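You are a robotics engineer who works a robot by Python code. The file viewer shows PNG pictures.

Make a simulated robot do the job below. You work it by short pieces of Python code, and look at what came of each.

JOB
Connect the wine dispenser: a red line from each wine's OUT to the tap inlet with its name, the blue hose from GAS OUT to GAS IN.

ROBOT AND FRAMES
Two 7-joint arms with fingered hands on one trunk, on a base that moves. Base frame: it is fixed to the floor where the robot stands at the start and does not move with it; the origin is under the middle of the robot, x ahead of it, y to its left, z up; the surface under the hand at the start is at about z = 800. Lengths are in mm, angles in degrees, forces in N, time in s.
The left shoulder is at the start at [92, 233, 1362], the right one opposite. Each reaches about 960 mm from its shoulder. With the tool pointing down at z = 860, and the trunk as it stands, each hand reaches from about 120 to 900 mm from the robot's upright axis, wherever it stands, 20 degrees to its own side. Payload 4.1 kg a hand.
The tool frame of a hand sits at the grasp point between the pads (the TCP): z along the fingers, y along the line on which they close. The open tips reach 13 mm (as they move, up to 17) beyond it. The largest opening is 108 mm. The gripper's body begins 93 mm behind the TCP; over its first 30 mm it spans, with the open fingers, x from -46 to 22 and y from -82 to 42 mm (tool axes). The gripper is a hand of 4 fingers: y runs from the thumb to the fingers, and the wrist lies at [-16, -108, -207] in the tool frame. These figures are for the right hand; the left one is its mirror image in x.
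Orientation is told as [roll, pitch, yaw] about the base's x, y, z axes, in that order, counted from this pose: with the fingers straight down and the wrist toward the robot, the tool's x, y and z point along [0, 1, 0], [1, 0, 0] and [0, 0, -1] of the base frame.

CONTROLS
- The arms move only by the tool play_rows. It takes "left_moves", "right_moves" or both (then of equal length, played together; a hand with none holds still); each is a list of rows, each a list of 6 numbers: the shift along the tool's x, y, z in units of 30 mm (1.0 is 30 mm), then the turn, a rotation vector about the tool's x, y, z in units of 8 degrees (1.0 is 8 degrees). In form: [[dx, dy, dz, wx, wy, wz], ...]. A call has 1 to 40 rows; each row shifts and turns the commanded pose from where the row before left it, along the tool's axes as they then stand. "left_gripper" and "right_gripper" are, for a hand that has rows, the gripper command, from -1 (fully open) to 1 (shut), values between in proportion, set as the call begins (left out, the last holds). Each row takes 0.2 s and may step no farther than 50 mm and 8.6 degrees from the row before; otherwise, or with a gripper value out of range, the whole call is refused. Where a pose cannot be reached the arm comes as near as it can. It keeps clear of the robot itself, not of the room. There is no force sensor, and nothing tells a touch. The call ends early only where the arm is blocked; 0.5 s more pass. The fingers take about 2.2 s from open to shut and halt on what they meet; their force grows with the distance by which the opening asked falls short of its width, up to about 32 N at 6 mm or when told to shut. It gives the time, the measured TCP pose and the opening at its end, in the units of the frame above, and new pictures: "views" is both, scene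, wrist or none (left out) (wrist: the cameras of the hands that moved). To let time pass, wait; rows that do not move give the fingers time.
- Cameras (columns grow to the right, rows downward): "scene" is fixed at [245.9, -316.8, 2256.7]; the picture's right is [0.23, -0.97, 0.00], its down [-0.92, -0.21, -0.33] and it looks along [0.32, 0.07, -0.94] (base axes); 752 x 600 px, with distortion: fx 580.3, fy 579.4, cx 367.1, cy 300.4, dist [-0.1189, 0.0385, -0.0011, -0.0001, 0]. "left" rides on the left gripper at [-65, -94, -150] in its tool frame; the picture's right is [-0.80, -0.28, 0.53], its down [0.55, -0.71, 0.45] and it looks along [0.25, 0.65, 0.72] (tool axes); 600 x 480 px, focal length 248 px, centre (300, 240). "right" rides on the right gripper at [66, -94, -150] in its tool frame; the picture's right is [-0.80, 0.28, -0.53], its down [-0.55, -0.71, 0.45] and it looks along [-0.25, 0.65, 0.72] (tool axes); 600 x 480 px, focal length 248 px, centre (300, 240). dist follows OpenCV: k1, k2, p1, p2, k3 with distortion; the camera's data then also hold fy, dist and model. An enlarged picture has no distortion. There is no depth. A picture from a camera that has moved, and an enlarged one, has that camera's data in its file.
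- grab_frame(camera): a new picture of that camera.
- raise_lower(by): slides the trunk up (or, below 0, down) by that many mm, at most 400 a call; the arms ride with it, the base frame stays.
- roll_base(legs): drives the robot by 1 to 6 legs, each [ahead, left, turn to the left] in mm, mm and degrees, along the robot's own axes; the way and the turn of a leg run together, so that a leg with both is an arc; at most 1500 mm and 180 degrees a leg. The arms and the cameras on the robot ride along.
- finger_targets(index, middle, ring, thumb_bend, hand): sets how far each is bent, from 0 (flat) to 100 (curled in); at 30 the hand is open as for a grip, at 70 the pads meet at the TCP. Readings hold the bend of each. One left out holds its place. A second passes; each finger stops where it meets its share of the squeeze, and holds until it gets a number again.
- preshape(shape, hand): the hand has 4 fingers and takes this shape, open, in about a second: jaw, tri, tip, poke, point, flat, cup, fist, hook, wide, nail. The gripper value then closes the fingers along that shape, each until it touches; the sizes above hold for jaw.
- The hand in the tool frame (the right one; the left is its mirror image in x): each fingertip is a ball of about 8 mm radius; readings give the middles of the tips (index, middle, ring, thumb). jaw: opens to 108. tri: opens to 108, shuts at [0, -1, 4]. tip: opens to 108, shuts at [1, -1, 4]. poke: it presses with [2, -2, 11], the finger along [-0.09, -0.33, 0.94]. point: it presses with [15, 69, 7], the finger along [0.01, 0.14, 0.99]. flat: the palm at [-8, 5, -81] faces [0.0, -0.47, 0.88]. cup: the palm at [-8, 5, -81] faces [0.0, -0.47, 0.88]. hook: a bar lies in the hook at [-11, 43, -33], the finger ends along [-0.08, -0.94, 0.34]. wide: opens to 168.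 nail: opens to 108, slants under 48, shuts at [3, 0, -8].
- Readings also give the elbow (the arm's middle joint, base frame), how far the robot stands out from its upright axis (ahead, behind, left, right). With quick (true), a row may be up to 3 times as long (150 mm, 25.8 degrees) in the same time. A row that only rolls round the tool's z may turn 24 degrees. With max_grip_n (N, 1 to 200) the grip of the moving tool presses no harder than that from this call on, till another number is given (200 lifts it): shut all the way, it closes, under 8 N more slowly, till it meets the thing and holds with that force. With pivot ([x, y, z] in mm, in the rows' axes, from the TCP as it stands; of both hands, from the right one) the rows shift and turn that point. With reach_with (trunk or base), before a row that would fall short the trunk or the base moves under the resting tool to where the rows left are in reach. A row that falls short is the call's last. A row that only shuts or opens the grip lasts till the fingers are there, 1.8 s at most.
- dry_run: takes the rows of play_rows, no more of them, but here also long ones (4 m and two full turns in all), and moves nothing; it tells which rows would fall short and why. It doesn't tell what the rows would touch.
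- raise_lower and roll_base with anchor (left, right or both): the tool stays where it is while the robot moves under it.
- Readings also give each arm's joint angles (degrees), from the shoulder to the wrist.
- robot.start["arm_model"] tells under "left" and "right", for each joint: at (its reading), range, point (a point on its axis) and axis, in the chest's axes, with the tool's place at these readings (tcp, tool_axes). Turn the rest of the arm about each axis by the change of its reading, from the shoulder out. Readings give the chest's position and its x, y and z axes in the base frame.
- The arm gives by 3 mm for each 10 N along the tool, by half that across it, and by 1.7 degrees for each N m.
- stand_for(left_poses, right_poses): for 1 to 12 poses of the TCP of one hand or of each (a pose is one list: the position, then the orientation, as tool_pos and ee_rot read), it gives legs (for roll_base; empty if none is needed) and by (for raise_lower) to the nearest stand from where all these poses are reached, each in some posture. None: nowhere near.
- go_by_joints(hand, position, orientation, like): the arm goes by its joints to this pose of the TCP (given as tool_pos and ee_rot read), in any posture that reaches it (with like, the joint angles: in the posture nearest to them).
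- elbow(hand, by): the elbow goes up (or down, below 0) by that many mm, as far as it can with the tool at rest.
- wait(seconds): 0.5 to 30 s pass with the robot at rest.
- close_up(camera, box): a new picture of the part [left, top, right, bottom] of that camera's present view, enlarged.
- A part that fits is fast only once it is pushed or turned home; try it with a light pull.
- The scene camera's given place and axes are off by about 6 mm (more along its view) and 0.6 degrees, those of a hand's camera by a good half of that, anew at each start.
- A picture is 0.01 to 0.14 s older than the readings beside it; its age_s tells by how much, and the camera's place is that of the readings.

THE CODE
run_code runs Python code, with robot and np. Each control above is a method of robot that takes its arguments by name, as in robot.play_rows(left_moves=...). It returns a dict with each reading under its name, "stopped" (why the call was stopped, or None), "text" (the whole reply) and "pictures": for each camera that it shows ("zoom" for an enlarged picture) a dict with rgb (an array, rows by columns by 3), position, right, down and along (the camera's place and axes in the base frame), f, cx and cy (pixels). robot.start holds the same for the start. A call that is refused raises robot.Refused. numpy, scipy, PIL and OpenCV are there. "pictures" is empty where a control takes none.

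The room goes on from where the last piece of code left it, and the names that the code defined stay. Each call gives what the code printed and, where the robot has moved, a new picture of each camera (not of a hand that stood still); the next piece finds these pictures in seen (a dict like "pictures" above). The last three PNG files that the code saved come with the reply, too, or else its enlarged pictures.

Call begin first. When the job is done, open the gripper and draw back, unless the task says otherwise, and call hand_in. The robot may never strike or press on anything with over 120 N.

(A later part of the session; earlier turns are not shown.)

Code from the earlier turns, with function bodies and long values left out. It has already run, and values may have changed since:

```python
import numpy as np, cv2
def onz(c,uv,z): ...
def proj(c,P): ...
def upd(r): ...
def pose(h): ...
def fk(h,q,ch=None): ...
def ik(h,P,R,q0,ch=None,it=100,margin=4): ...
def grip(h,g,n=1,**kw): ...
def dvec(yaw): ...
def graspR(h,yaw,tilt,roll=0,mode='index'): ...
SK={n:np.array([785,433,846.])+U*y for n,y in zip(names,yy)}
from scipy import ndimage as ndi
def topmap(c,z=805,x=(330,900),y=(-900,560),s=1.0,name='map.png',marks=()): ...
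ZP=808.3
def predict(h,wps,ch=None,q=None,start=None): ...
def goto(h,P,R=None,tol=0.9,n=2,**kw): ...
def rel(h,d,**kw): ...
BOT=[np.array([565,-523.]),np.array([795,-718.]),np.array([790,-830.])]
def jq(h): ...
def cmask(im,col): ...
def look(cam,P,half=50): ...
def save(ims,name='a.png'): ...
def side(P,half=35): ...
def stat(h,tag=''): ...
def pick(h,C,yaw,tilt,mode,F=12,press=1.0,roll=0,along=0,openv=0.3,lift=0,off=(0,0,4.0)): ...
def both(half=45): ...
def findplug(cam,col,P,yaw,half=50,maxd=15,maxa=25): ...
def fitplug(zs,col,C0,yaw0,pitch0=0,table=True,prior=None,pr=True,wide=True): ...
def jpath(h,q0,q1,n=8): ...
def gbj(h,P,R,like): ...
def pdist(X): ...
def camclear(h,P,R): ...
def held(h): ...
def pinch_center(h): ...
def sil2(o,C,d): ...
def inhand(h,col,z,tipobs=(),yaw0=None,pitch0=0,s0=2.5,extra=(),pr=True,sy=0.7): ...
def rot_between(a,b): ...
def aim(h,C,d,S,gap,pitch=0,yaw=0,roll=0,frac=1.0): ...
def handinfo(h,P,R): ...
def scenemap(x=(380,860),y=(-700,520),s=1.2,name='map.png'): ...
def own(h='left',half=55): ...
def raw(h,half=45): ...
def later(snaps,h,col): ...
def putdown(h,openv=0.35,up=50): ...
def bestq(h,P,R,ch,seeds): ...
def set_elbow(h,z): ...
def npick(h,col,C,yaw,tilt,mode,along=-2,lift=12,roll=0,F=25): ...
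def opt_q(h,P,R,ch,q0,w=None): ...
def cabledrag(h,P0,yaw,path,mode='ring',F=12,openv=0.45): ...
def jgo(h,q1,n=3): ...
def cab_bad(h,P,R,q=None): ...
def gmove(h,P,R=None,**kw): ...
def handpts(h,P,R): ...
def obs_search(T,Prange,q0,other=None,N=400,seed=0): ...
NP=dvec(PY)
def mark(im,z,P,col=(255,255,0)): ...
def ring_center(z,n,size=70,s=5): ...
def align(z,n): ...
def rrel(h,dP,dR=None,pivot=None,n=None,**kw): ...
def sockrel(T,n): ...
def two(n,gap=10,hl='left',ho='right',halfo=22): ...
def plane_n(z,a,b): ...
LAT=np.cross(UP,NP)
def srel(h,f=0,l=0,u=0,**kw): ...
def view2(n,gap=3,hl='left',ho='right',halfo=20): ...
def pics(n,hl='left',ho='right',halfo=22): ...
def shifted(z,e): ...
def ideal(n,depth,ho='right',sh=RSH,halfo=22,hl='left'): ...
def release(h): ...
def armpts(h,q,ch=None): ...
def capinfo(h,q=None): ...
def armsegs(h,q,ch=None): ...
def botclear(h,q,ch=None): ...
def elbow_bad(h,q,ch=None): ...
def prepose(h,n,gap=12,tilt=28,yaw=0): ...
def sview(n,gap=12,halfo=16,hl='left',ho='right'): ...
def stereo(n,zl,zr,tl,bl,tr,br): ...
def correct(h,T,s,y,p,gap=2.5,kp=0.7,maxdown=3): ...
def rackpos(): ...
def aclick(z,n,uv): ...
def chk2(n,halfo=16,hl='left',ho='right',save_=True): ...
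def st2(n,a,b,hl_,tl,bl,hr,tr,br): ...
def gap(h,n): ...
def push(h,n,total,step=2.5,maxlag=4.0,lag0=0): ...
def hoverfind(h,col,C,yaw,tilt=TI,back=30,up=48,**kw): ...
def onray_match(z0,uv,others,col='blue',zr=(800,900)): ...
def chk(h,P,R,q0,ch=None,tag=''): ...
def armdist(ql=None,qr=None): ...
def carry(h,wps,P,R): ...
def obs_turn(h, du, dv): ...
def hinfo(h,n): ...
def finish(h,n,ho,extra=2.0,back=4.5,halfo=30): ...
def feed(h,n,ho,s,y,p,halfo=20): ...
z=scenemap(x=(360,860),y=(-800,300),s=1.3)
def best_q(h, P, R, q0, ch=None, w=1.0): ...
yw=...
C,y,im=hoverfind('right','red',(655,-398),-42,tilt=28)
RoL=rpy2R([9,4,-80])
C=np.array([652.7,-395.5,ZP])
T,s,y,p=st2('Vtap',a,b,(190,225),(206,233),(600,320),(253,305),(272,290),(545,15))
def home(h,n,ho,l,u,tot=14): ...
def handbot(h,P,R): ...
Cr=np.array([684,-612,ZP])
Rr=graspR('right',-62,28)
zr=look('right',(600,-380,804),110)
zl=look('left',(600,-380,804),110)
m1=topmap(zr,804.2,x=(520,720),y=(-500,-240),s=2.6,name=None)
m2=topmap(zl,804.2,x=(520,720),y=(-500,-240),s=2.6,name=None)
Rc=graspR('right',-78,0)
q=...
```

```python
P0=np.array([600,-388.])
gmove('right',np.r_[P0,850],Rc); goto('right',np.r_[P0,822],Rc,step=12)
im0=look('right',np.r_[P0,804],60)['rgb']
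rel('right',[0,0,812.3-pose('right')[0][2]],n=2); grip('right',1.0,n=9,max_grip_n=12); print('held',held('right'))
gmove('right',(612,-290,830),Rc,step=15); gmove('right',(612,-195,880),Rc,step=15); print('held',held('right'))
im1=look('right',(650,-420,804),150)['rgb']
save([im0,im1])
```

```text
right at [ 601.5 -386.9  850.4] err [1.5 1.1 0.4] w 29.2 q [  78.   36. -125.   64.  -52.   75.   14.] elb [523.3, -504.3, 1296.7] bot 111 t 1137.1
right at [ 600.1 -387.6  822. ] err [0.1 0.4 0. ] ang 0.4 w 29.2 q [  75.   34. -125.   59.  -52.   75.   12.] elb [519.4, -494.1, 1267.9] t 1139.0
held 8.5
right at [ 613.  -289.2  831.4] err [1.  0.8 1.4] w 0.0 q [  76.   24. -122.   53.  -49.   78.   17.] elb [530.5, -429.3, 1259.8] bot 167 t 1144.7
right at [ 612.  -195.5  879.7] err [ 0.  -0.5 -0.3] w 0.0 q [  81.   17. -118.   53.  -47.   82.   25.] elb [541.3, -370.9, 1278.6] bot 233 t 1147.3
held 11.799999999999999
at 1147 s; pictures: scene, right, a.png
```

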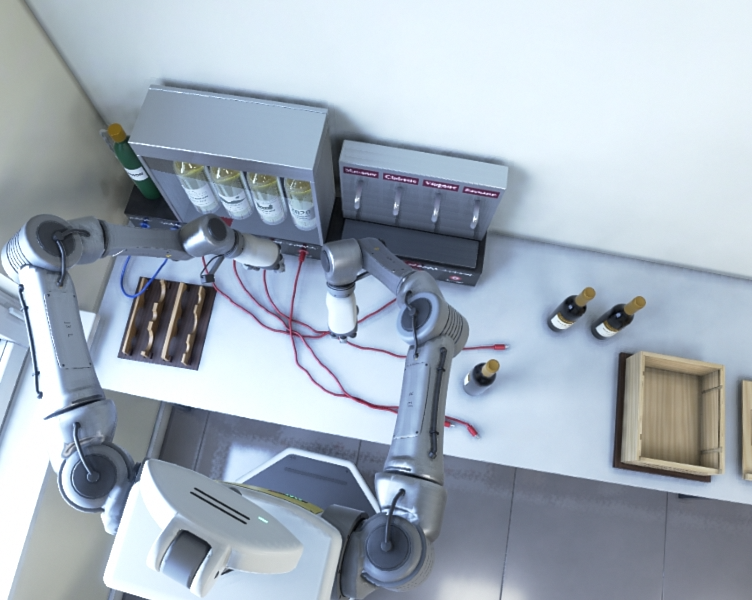

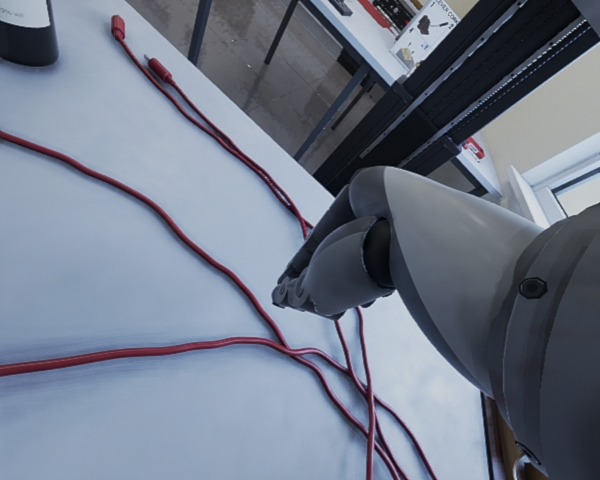

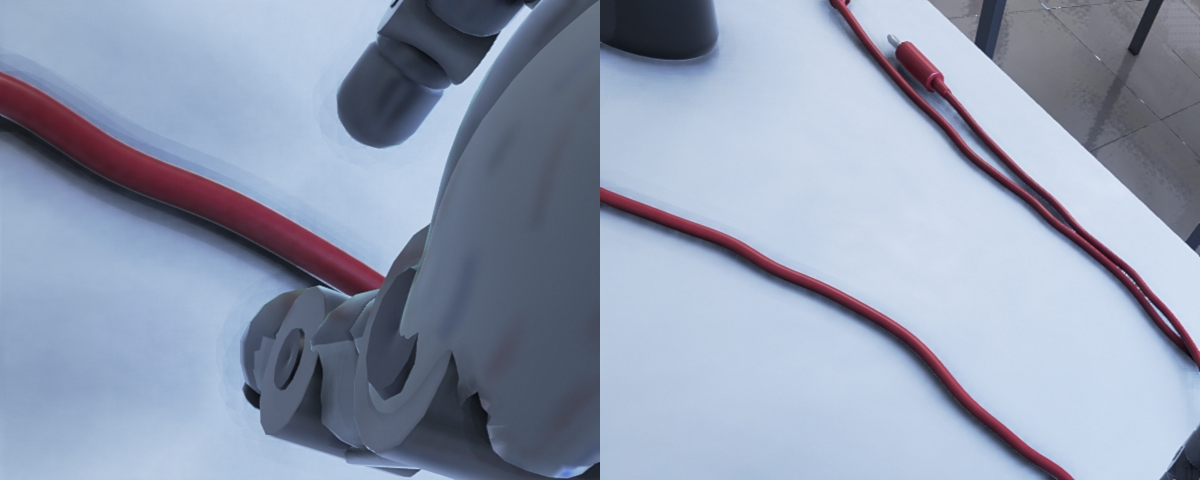

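```python
def cable_at(z,y,xr,dy=8):
    m=cmask(z['rgb'],'red').astype(float); out=[]
    for yy in (y+dy,y,y-dy):
        xs=np.arange(xr[0],xr[1],0.5); uv=proj(z,np.c_[xs,np.full_like(xs,yy),np.full_like(xs,804.2)])-.5
        v=ndi.map_coordinates(m,[uv[:,1],uv[:,0]],order=1)>0.5
        lab,n=ndi.label(v); segs=[(xs[lab==i].mean(),(lab==i).sum()*0.5) for i in range(1,n+1)]
        out.append(segs)
    print('cable',[[tuple(np.round(s,1).tolist()) for s in o] for o in out]); assert all(len(o)==1 for o in out)
    return np.array([out[1][0][0],y]),np.degrees(np.arctan2(-2*dy,out[2][0][0]-out[0][0][0]))
def drag(h,P0,yaw,path,mode='index',zp=811.8,zd=813.5,F=12):
    R=graspR(h,yaw,0,0,mode); P0=np.array(P0,float); assert handbot(h,np.r_[P0,812],R)>25
    gmove(h,np.r_[P0,850],R); goto(h,np.r_[P0,822],R,step=12)
    rel(h,[0,0,zp-pose(h)[0][2]],n=2); grip(h,1.0,n=9,max_grip_n=F); print('held',round(held(h),1),pose(h)[0])
    for P,y in path: gmove(h,np.r_[P,zd],graspR(h,y,0,0,mode),step=15)
    print('held',round(held(h),1)); im1=look(h,pose(h)[0],60)['rgb']
    grip(h,0.45,n=7); rel(h,[0,0,60],n=3); return im1
grip('right',0.45,n=7)
z=look('left',(600,-390,804),70); P0,yw=cable_at(z,-395,(540,680)); print(P0,yw)
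im=drag('right',P0,np.clip(yw,-95,-65),[((600,-320),-85),((570,-235),-85)])
z=scenemap(x=(360,860),y=(-700,100),s=1.3); save([im])
```

```text
cable [[], [], []]
Traceback (most recent call last):
  File "code164", line 18, in <module>
    z=look('left',(600,-390,804),70); P0,yw=cable_at(z,-395,(540,680)); print(P0,yw)
                                            ~~~~~~~~^^^^^^^^^^^^^^^^^^
  File "code164", line 8, in cable_at
    print('cable',[[tuple(np.round(s,1).tolist()) for s in o] for o in out]); assert all(len(o)==1 for o in out)
                                                                                     ~~~^^^^^^^^^^^^^^^^^^^^^^^^
AssertionError
at 1152 s; pictures: scene, right, 1888_zoom.png
```

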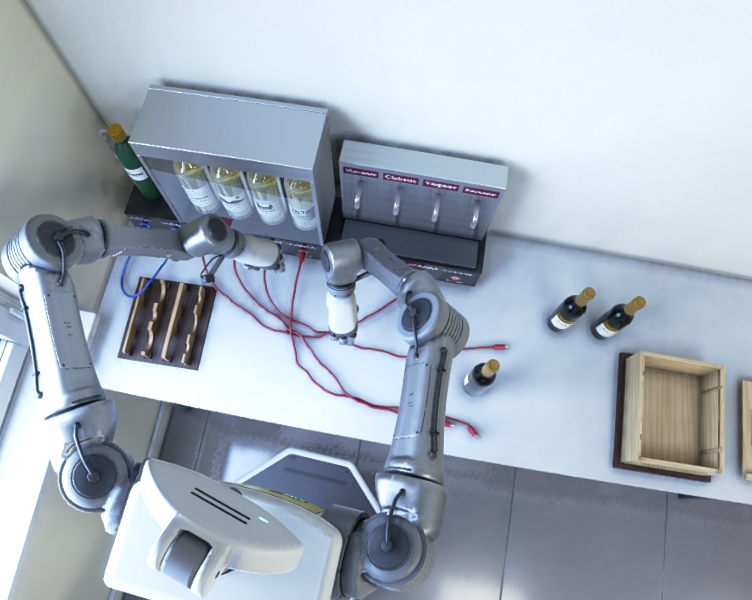

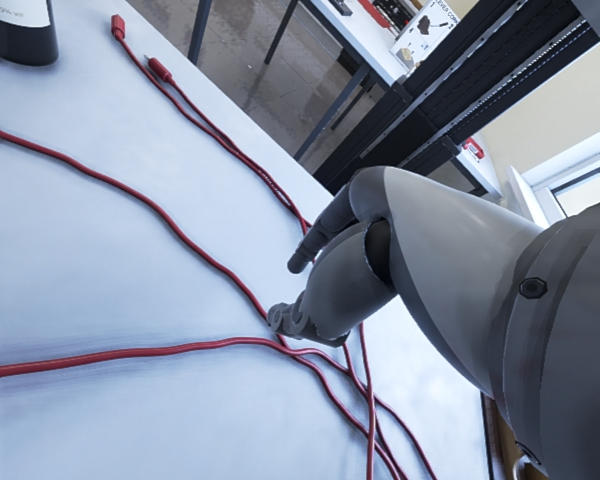

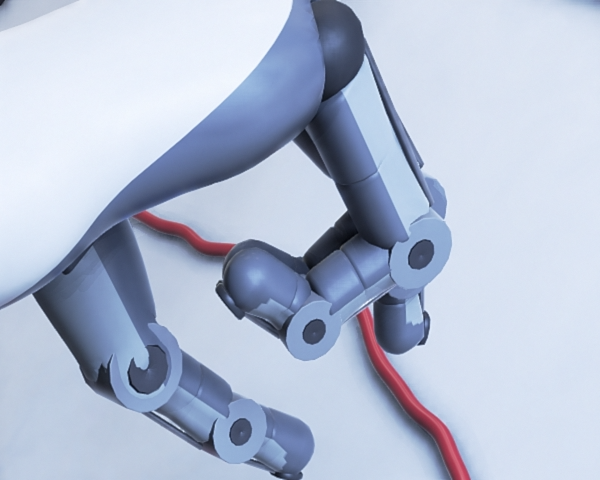

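```python
gmove('right',(600,-355,880),Rc)
z=look('right',(605,-395,804),70); P0,yw=cable_at(z,-395,(570,660)); print(P0,yw)
im=drag('right',P0,np.clip(yw,-95,-65),[((600,-320),-85),((570,-235),-85)])
z=scenemap(x=(360,860),y=(-700,100),s=1.3); save([im])
```

```text
right at [ 601.9 -355.6  881.7] err [ 1.9 -0.6  1.7] w 29.0 q [  80.   36. -120.   67.  -53.   78.   19.] elb [527.6, -496.4, 1308.8] bot 140 t 1154.9
cable [[(614.2, 6.0)], [(616.2, 6.0)], [(618.2, 6.0)]]
[ 616.2 -395. ] -75.96375653207353
right at [ 615.1 -392.7  848.3] err [-1.1  2.3 -1.7] w 29.0 q [  76.   35. -121.   59.  -55.   79.   11.] elb [521.6, -502.6, 1283.7] bot 111 t 1156.0
right at [ 615.1 -393.6  821.7] err [-1.1  1.4 -0.3] ang 0.2 w 29.0 q [  74.   33. -121.   55.  -55.   78.    9.] elb [515.4, -498.4, 1261.0] t 1158.0
held 8.4 [ 614.6 -394.3  814.1]
right at [ 600.  -322.6  813.8] err [ 0.  -2.6  0.3] w 0.0 q [  72.   28. -118.   55.  -52.   76.   21.] elb [521.6, -466.7, 1244.0] bot 124 t 1163.3
right at [ 569.3 -234.3  814.5] err [-0.7  0.7  1. ] w 0.0 q [  73.   21. -117.   58.  -51.   74.   30.] elb [527.1, -420.3, 1235.5] bot 155 t 1165.7
held 7.3
at 1169 s; pictures: scene, right, map.png, a.png
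```

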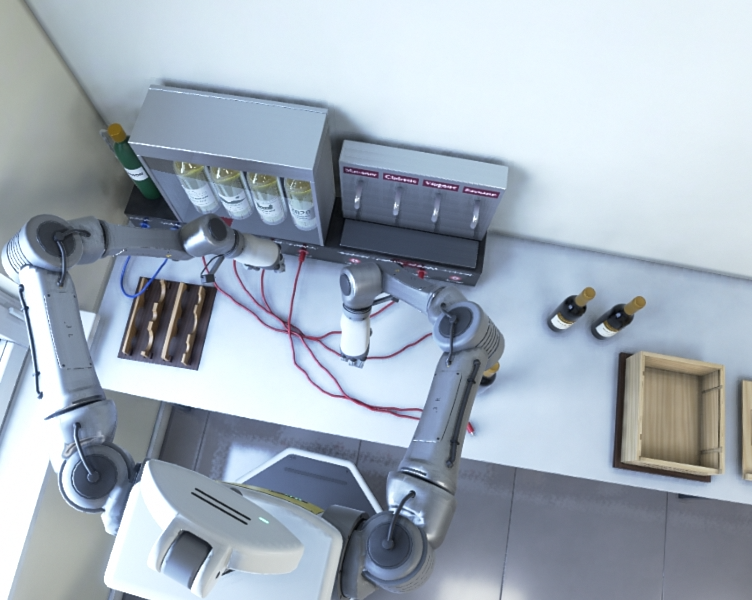

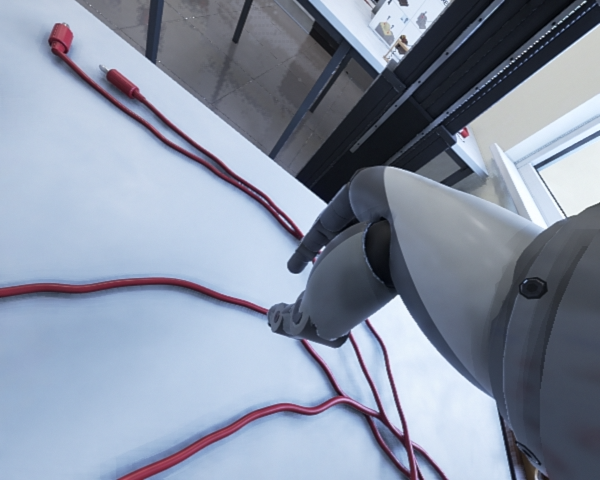

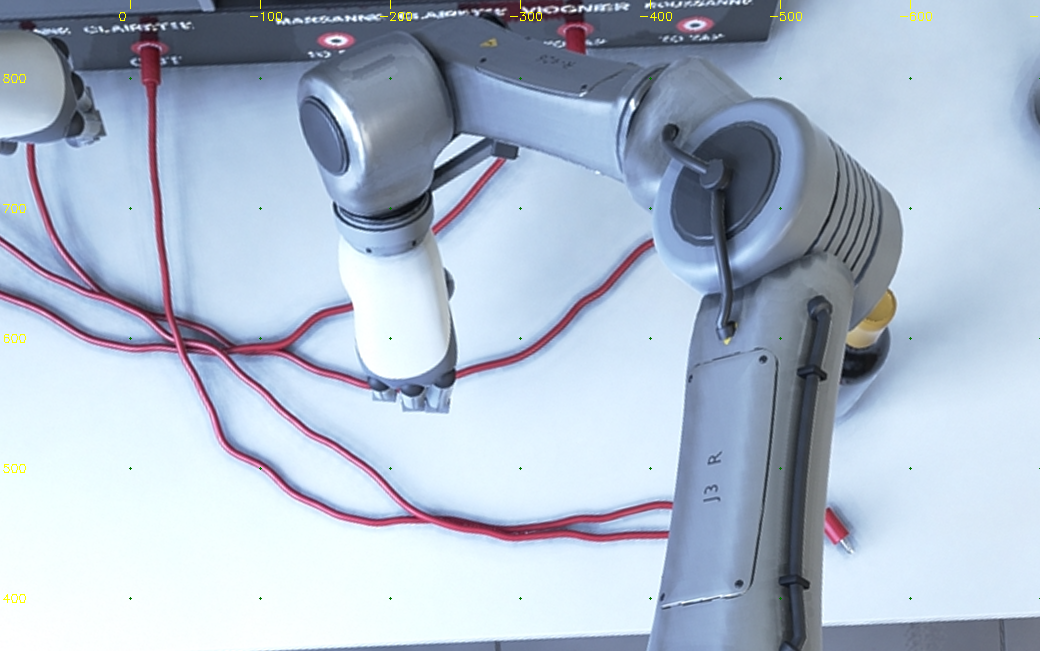

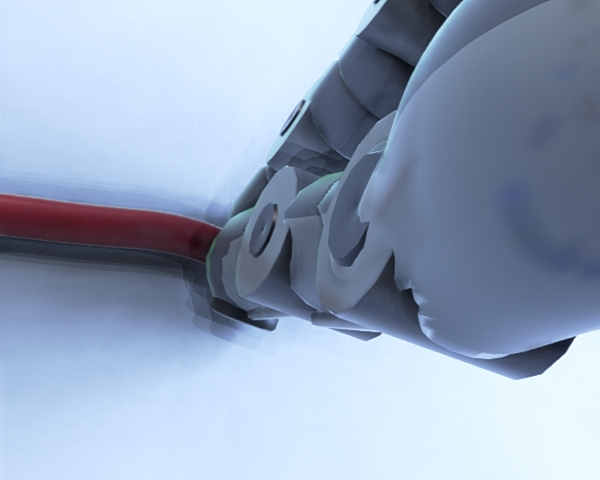

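```python
Rd=graspR('right',-90,0)
q=jq('right')
for P in [(455,-300,870),(453,-330,812),(435,-230,813),(425,-120,813)]:
    q,e=ik('right',np.array(P,float),Rd,q); print(P,round(e,3),round(botclear('right',q)),q.round(),fk('right',q)[2][3].round(),round(handbot('right',P,Rd)),round(armdist(None,q)))
gmove('right',(470,-280,875),Rd)
zr=look('right',(455,-340,804),130)
m1=topmap(zr,804.2,x=(380,540),y=(-480,-220),s=3,name=None)
zl=look('left',(700,-440,ZP),70); m2=topmap(zl,ZP,x=(620,780),y=(-540,-340),s=3,name=None)
save([m1,m2])
```

```text
(455, -300, 870) 0.0 122 [  77.   40. -119.   93.  -59.   60.   47.] [ 516. -525. 1301.] 120 358
(453, -330, 812) 0.0 69 [  71.   39. -120.   87.  -60.   58.   41.] [ 504. -534. 1262.] 70 370
(435, -230, 813) 0.001 126 [  72.   28. -118.   85.  -59.   57.   51.] [ 523. -460. 1243.] 172 293
(425, -120, 813) 0.0 204 [  73.   14. -115.   76.  -56.   59.   56.] [ 524. -368. 1222.] 282 210
right at [ 470.2 -279.   874.5] err [ 0.2  1.  -0.5] w 29.8 q [  78.   38. -117.   91.  -57.   62.   48.] elb [518.8, -512.6, 1300.5] bot 140 t 1171.7
at 1172 s; pictures: scene, right, a.png
```

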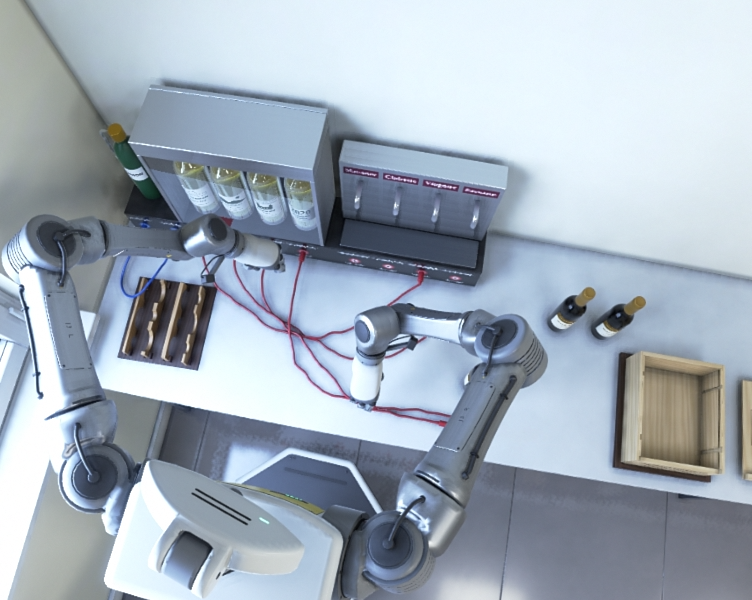

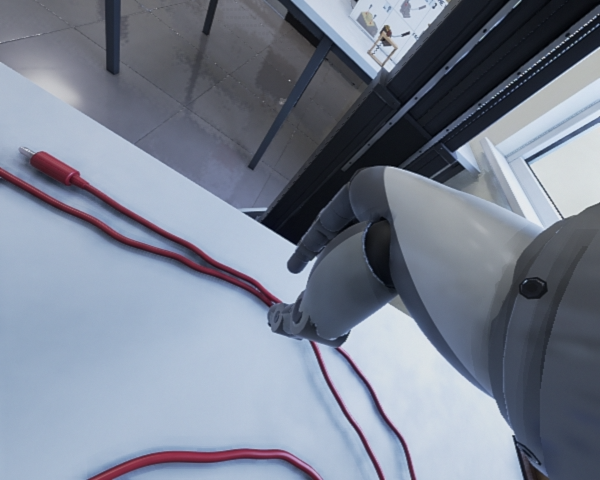

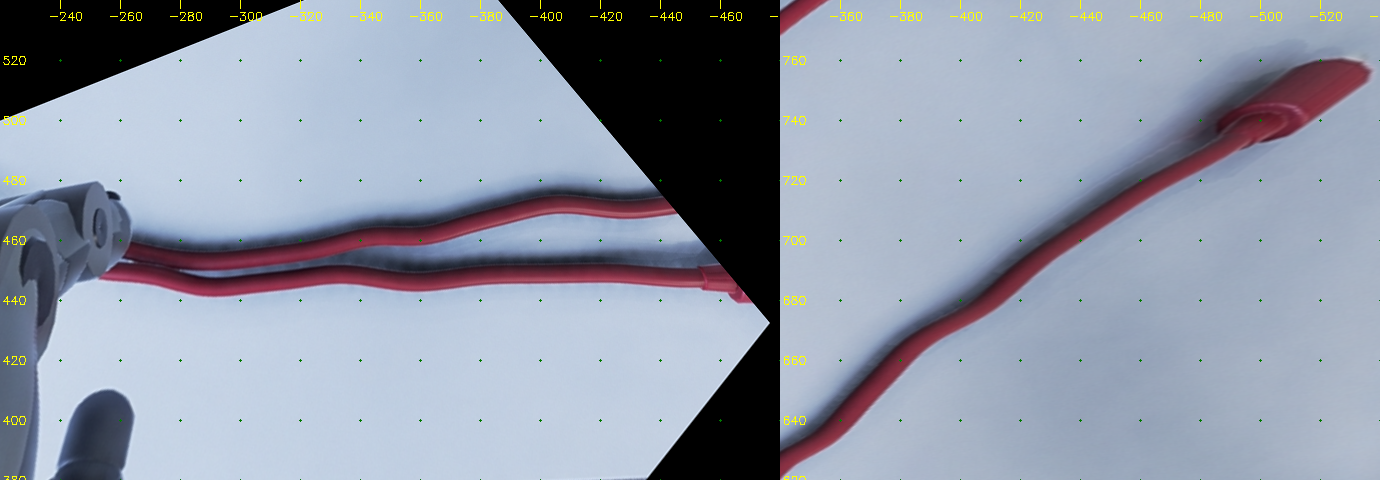

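```python
gmove('left',(680,130,1000),RoL)
set_elbow('right',1335)
im=drag('right',(450.5,-278),-90,[((440,-180),-92),((425,-60),-95)])
z=scenemap(x=(340,860),y=(-700,300),s=1.3); save([im])
```

```text
left at [681.  131.6 999.2] err [ 1.   1.6 -0.8] w 31.7 q [  92.   68. -132.   96.  -11.   20.   72.] elb [422.0, 358.7, 1431.6] bot 634 t 1173.7
elbow [530.7, -481.8, 1333.9] [  85.   35. -128.   93.  -47.   55.   42.]
right at [ 450.4 -278.2  850.2] err [-0.1 -0.2  0.2] w 29.8 q [  83.   33. -129.   93.  -49.   51.   43.] elb [531.3, -477.3, 1312.9] bot 144 t 1175.5
right at [ 450.6 -276.9  820.6] err [ 0.1  1.1 -1.4] ang 0.5 w 29.8 q [  79.   32. -128.   88.  -50.   52.   42.] elb [529.4, -476.7, 1279.2] t 1177.8
held 15.7 [ 448.7 -278.3  816. ]
right at [ 442.1 -179.8  815.6] err [2.1 0.2 2.1] w 0.1 q [  78.   20. -124.   82.  -47.   52.   50.] elb [534.2, -400.7, 1256.5] bot 176 t 1183.3
right at [426.  -60.3 814.3] err [ 1.  -0.3  0.8] w 0.1 q [  79.    6. -121.   72.  -43.   53.   57.] elb [524.5, -312.8, 1234.3] bot 260 t 1186.4
held 17.7
at 1190 s; pictures: scene, right, left, map.png, a.png
```

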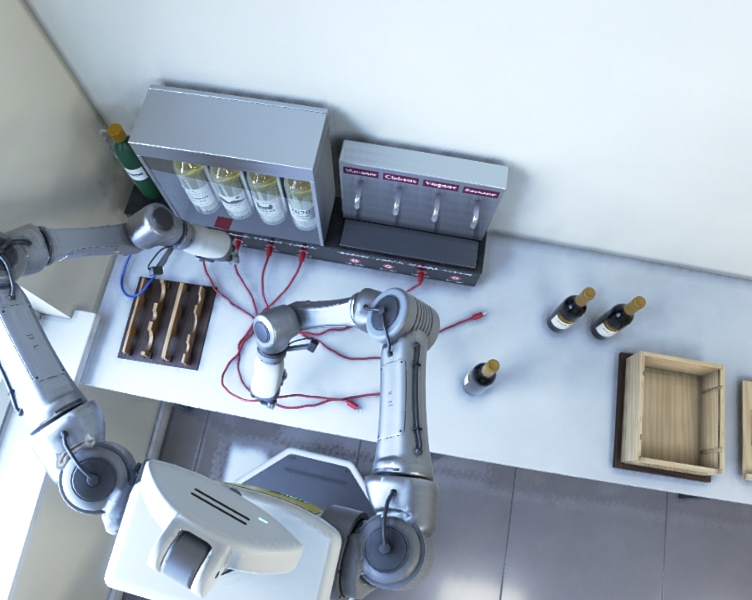

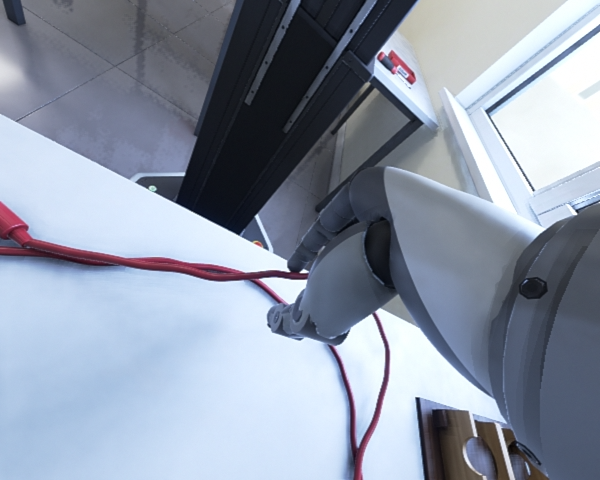

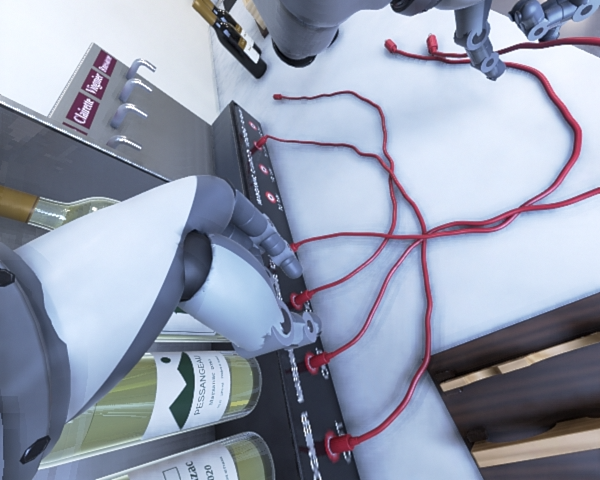

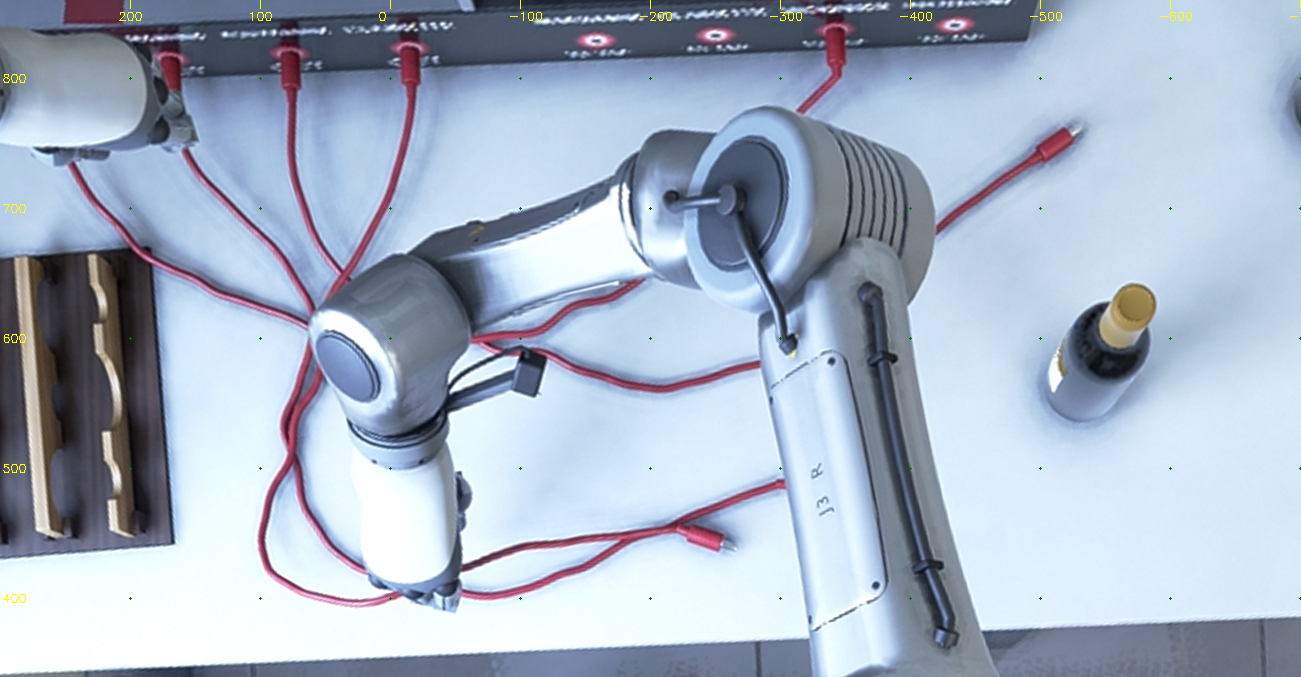

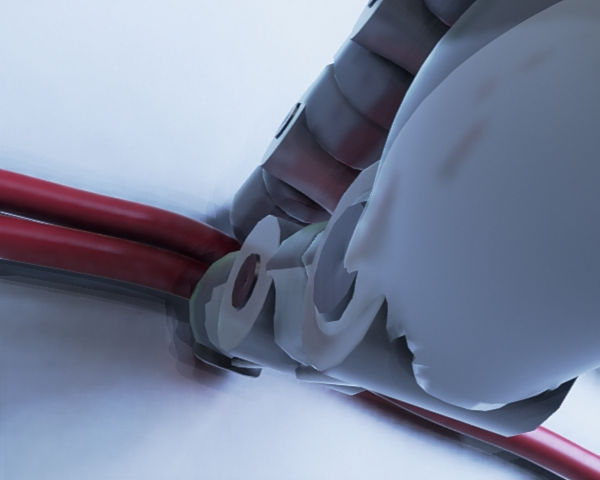

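```python
gmove('right',(520,-200,890),graspR('right',-80,0))
Rc=graspR('right',-60,0)
gmove('right',(610,-310,880),Rc); print(capinfo('right'))
z=look('right',(630,-345,804),70); P0,yw=cable_at(z,-350,(600,680)); print(P0,yw)
q,e=ik('right',np.r_[P0,812],graspR('right',yw,0),jq('right')); print(capinfo('right',q),botclear('right',q)); save([z['rgb']])
```

```text
right at [ 520.1 -200.5  891.1] err [ 0.1 -0.5  1.1] w 27.4 q [  86.   24. -121.   79.  -47.   67.   38.] elb [543.2, -411.0, 1319.7] bot 231 t 1193.3
right at [ 610.5 -311.3  878.3] err [ 0.5 -1.3 -1.7] w 27.4 q [  85.   27. -126.   65.  -55.   78.    9.] elb [540.0, -435.4, 1318.6] bot 184 t 1195.9
(array([ 757.4, -328.2, 1079.5]), np.float64(27.173875897041142))
cable [[(620.8, 9.0)], [(628.2, 7.0)], [(632.8, 7.0)]]
[ 628.2 -350. ] -53.13010235415598
(array([ 765.5, -361.5, 1022.9]), np.float64(19.348038870270194)) 151.27654665886462
at 1196 s; pictures: scene, right, a.png
```

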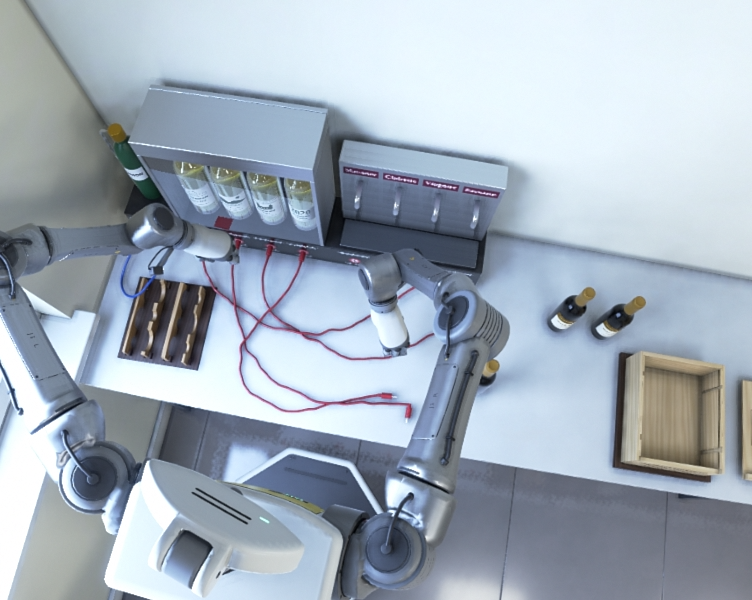

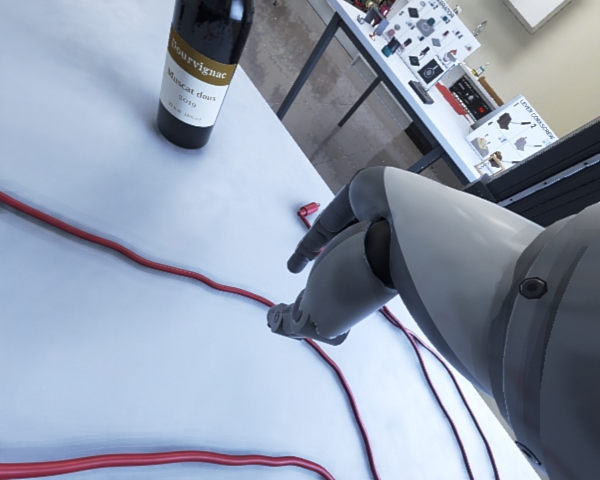

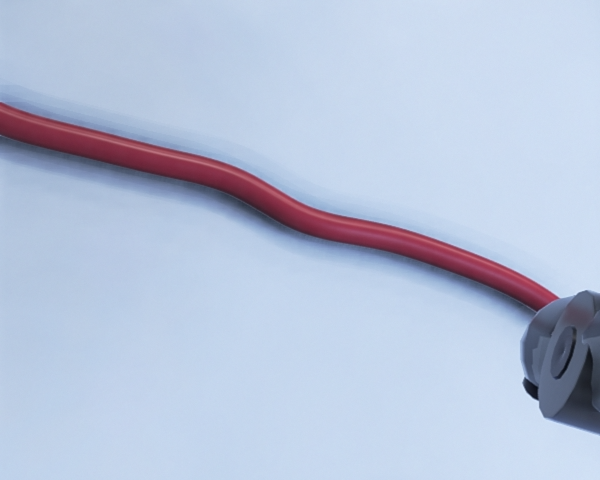

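```python
im=drag('right',P0,-55,[((580,-300),-55),((535,-260),-55)])
upd(robot.preshape(shape='nail',hand='right')); grip('right',0.35,n=7)
gmove('right',(520,-100,960),graspR('right',-80,20))
upd(robot.wait(seconds=3))
z=scenemap(x=(340,860),y=(-700,300),s=1.3)
```

```text
right at [ 628.8 -347.8  851.3] err [0.5 2.2 1.3] w 27.4 q [  81.   28. -124.   59.  -60.   80.    1.] elb [537.2, -445.2, 1291.9] bot 153 t 1196.9
right at [ 628.5 -348.5  821.9] err [ 0.2  1.5 -0.1] ang 0.2 w 27.4 q [  78.   25. -125.   54.  -61.   79.   -0.] elb [533.5, -438.5, 1268.4] t 1199.0
held 8.7 [ 627.9 -348.8  815.3]
right at [ 582.7 -301.7  812.9] err [ 2.7 -1.7 -0.6] w 0.2 q [  78.   23. -124.   63.  -62.   76.   10.] elb [535.9, -423.9, 1266.1] bot 181 t 1204.3
right at [ 533.3 -262.2  814.8] err [-1.7 -2.2  1.3] w 0.2 q [  79.   20. -123.   70.  -63.   73.   19.] elb [536.2, -403.4, 1266.2] bot 196 t 1205.8
held 8.1
right at [ 519.6 -101.   961.6] err [-0.4 -1.   1.6] w 35.5 q [  94.    4. -118.   64.  -44.   87.   56.] elb [531.7, -273.2, 1334.7] bot 370 t 1216.9
at 1220 s; pictures: scene, right, map.png
```

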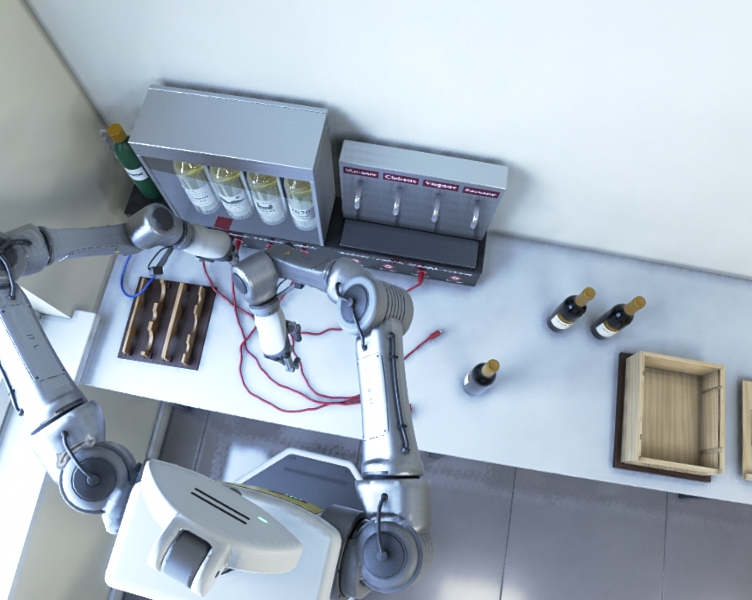

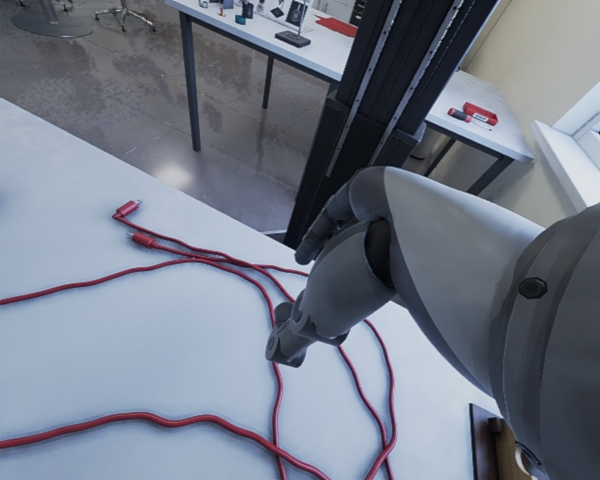

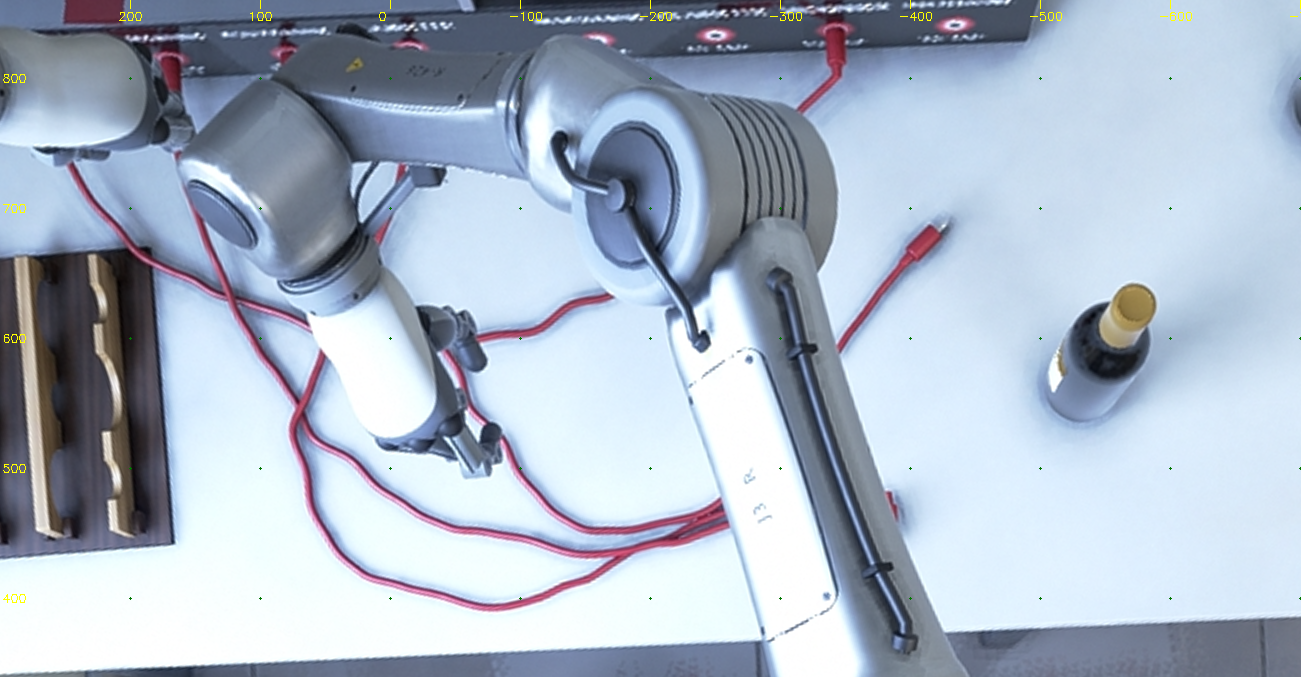

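```python
gmove('right',(620,-330,920),graspR('right',-45,27))
gmove('left',(715,-20,970),RoL); gmove('left',(738,-115,915),RoL); print(armdist())
C,y,im=hoverfind('right','red',(673,-411),-42,tilt=27,maxd=25); print(handbot('right',C,graspR('right',y,27)),capinfo('right'))
zl=look('left',C,30); Cc,yy,_=fitplug([zl],'red',C,y)
save([im,look('left',SK['Rtap']-NP*8,50)['rgb']])
```

```text
right at [ 622.4 -329.5  920. ] err [2.4 0.5 0. ] w 35.5 q [  93.   21. -127.   77.  -78.   83.   32.] elb [546.0, -381.5, 1355.4] bot 168 t 1227.1
left at [716.2 -19.8 970.6] err [1.2 0.2 0.6] w 31.7 q [  94.   48. -131.   92.   -6.   12.   82.] elb [503.7, 253.0, 1410.4] bot 494 t 1230.7
left at [ 738.2 -115.1  915. ] err [ 0.2 -0.1  0. ] w 31.7 q [  89.   34. -129.   80.   -2.    9.   83.] elb [537.1, 170.8, 1354.4] bot 410 t 1233.3
133.46460456622083
right at [ 650.3 -392.4  857.8] err [-0.4 -1.5  1.5] w 35.5 q [  84.   24. -126.   70.  -88.   81.   24.] elb [540.9, -420.5, 1303.3] bot 124 t 1235.4
fit [ 668.8 -413.   808.3] yaw -45.0 pitch 0.0 inl 0.27
Traceback (most recent call last):
  File "code170", line 3, in <module>
    C,y,im=hoverfind('right','red',(673,-411),-42,tilt=27,maxd=25); print(handbot('right',C,graspR('right',y,27)),capinfo('right'))
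           ~~~~~~~~~^^^^^^^^^^^^^^^^^^^^^^^^^^^^^^^^^^^^^^^^^^^^^^
  File "code87", line 3, in hoverfind
    C=np.r_[C[:2],ZP]; gmove(h,C-dvec(yaw)*back+[0,0,up],graspR(h,yaw,tilt)); return findplug(h,col,C,yaw,**kw)
                                                                                     ~~~~~~~~^^^^^^^^^^^^^^^^^^
  File "code33", line 6, in findplug
    save([im]); raise RuntimeError('bad fit')
                ^^^^^^^^^^^^^^^^^^^^^^^^^^^^^
RuntimeError: bad fit
at 1235 s; pictures: scene, right, left, a.png
```

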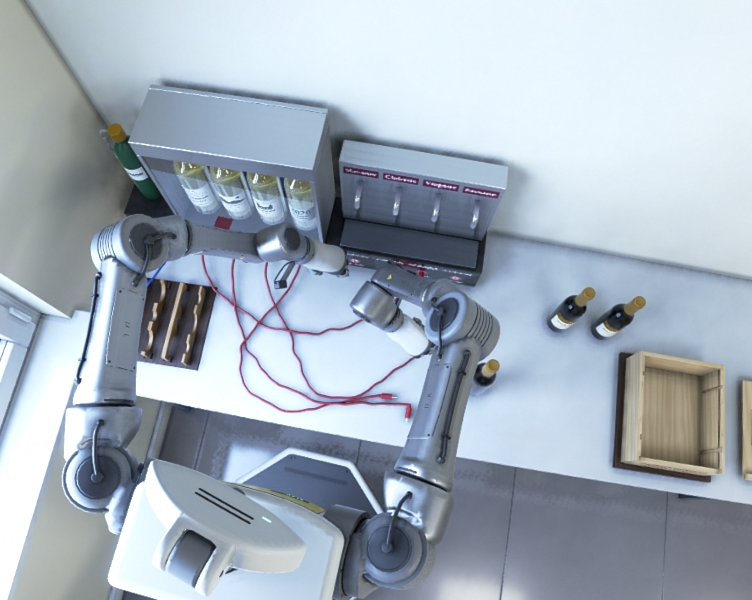

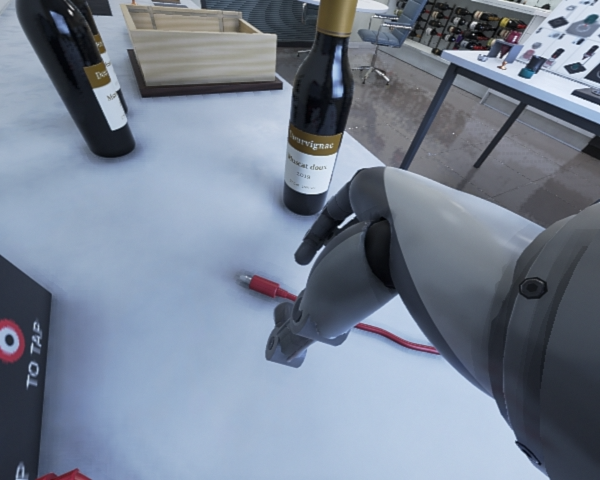

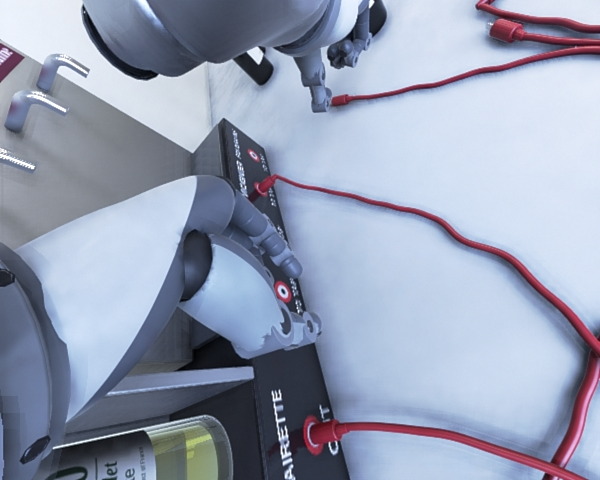

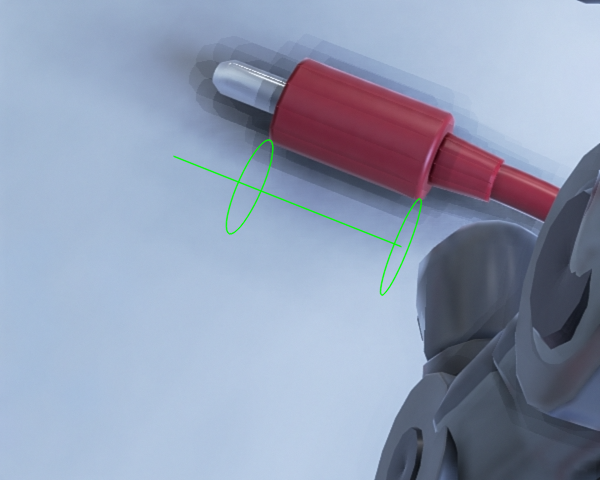

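```python
def blobinit(z,P,rad=45):
    m=cmask(z['rgb'],'red'); dt=ndi.distance_transform_edt(m); v,u=np.nonzero(dt>0.85*dt.max())
    return onz(z,(u.mean()+.5,v.mean()+.5),ZP)
z=look('right',np.array([660,-425,ZP]),55); C0=blobinit(z,None); print(C0)
C,y,im=findplug('right','red',C0,-47)
print(handbot('right',C,graspR('right',y,27)),handbot('right',C+[0,0,35],graspR('right',y,27)))
q,e=ik('right',C+[0,0,-6],graspR('right',y,27),jq('right')); print(botclear('right',q),capinfo('right',q),armdist(None,q))
save([im,look('left',SK['Rtap']-NP*8,50)['rgb']])
```

```text
[ 657.8 -424.9  808.3]
fit [ 658.3 -425.   808.3] yaw -46.0 pitch 0.0 inl 0.69
33.97220488106211 33.97220488106211
103.31868708827531 (array([ 751. , -324.5, 1006.5]), np.float64(44.471670041516404)) 182.47366294449964
at 1235 s; pictures: a.png
```

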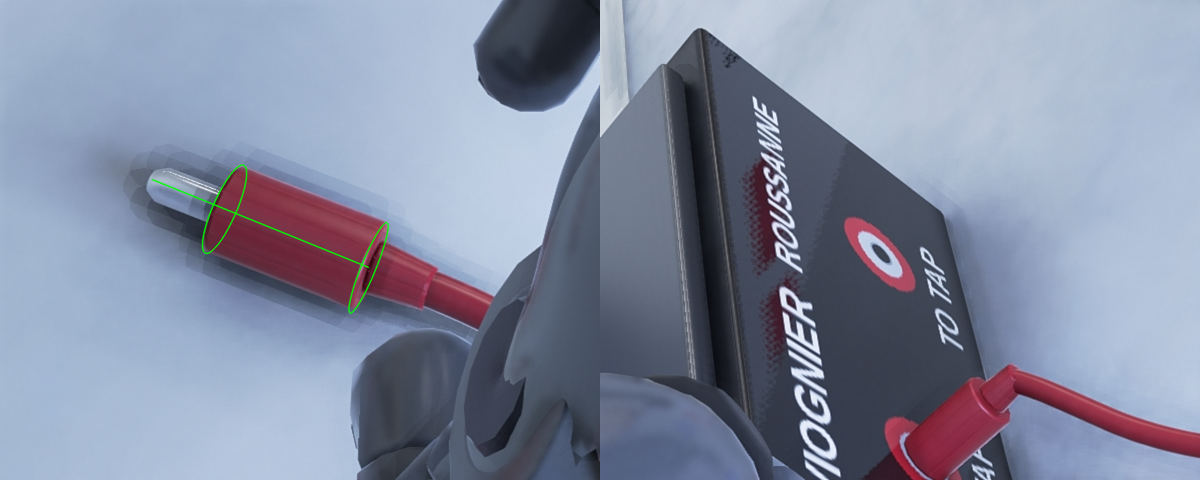

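```python
upd(robot.wait(seconds=2))
C2_,y2,im=findplug('right','red',C,y); print(C2_-C); assert np.linalg.norm(C2_-C)<2.5
C,y=C2_,y2
npick('right','red',C,y,27,'index',along=-3.5)
snaps=[raw('right')]
P,R=prepose('right','Rtap',14,26.5,0.0); P=P-LAT*1.0
wps=[((680,-420,850),graspR('right',-38,28)),(P+[-14,0,10],R)]
carry('right',wps,P,R)
a,b=chk2('Rtap',halfo=19,hl='right',ho='left')
A=[];_=later(snaps,'right','red'); hinfo('right','Rtap'); print(armdist())
```

```text
fit [ 658.4 -425.4  808.3] yaw -46.3 pitch 0.0 inl 0.67
[ 0.1 -0.4  0. ]
right at [ 658.4 -424.2  836.3] err [0.3 0.8 0.3] w 35.5 q [  81.   25. -126.   64.  -87.   80.   22.] elb [537.5, -433.5, 1278.2] bot 103 t 1238.9
right at [ 658.2 -424.6  806.4] err [ 0.1  0.4 -0.6] ang 0.5 w 35.5 q [  77.   24. -126.   59.  -87.   79.   20.] elb [529.5, -427.6, 1254.7] t 1241.0
closed t 1244.1 pos [ 658.2 -424.6  800.9] w 12.7 idx [ 2.8 12.1 -8. ] mid [ -9.   -3.6 -60.5] thb [  0.5 -13.9  -8.8] bend [72.0, 99.0, 100.0, 30.0]
held 27.2
right at [ 680.1 -420.4  848.9] err [ 0.1 -0.4 -1.1] w 9.4 q [  82.   26. -124.   66.  -94.   80.   19.] elb [539.2, -433.2, 1287.9] bot 123 t 1247.1
held 25.1
right at [ 772.6 -434.2  845.9] err [-0.1 -0.7  0.9] w 10.1 q [  83.   30. -126.   67. -116.   63.   -4.] elb [536.9, -457.6, 1306.8] bot 170 t 1249.3
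held 24.4
right at [ 786.9 -432.8  834.8] err [ 0.2  0.7 -0.2] ang 0.1 w 10.3 q [  81.   28. -126.   62. -115.   62.   -7.] elb [533.2, -451.6, 1289.8] t 1251.4
held 27.2 t 1246.1 inhand cost 3.7 yaw -45.8 pitch -2.4 C_tool [ 4.6 -1.5 -6.3] reltilt 29.0 relyaw -0.2 pinch s -3.8 tip [ 677.9 -443.4  819. ]
held 25.1 t 1247.1 inhand cost 4.4 yaw -41.8 pitch -3.7 C_tool [ 4.5 -0.1 -7. ] reltilt 31.6 relyaw 3.3 pinch s -3.3 tip [ 700.  -438.   855.5]
held 24.4 t 1249.3 inhand cost 2.5 yaw -1.6 pitch -1.3 C_tool [ 1.9 -1.7 -6.7] reltilt 28.2 relyaw 1.3 pinch s -0.3 tip [ 797.3 -433.2  852.1]
gap 39.3 cam 43.0 tilt 26.5 yaw -2.6 cap 31 held 24.7
236.52766702583557
at 1252 s; pictures: scene, right, a.png
```

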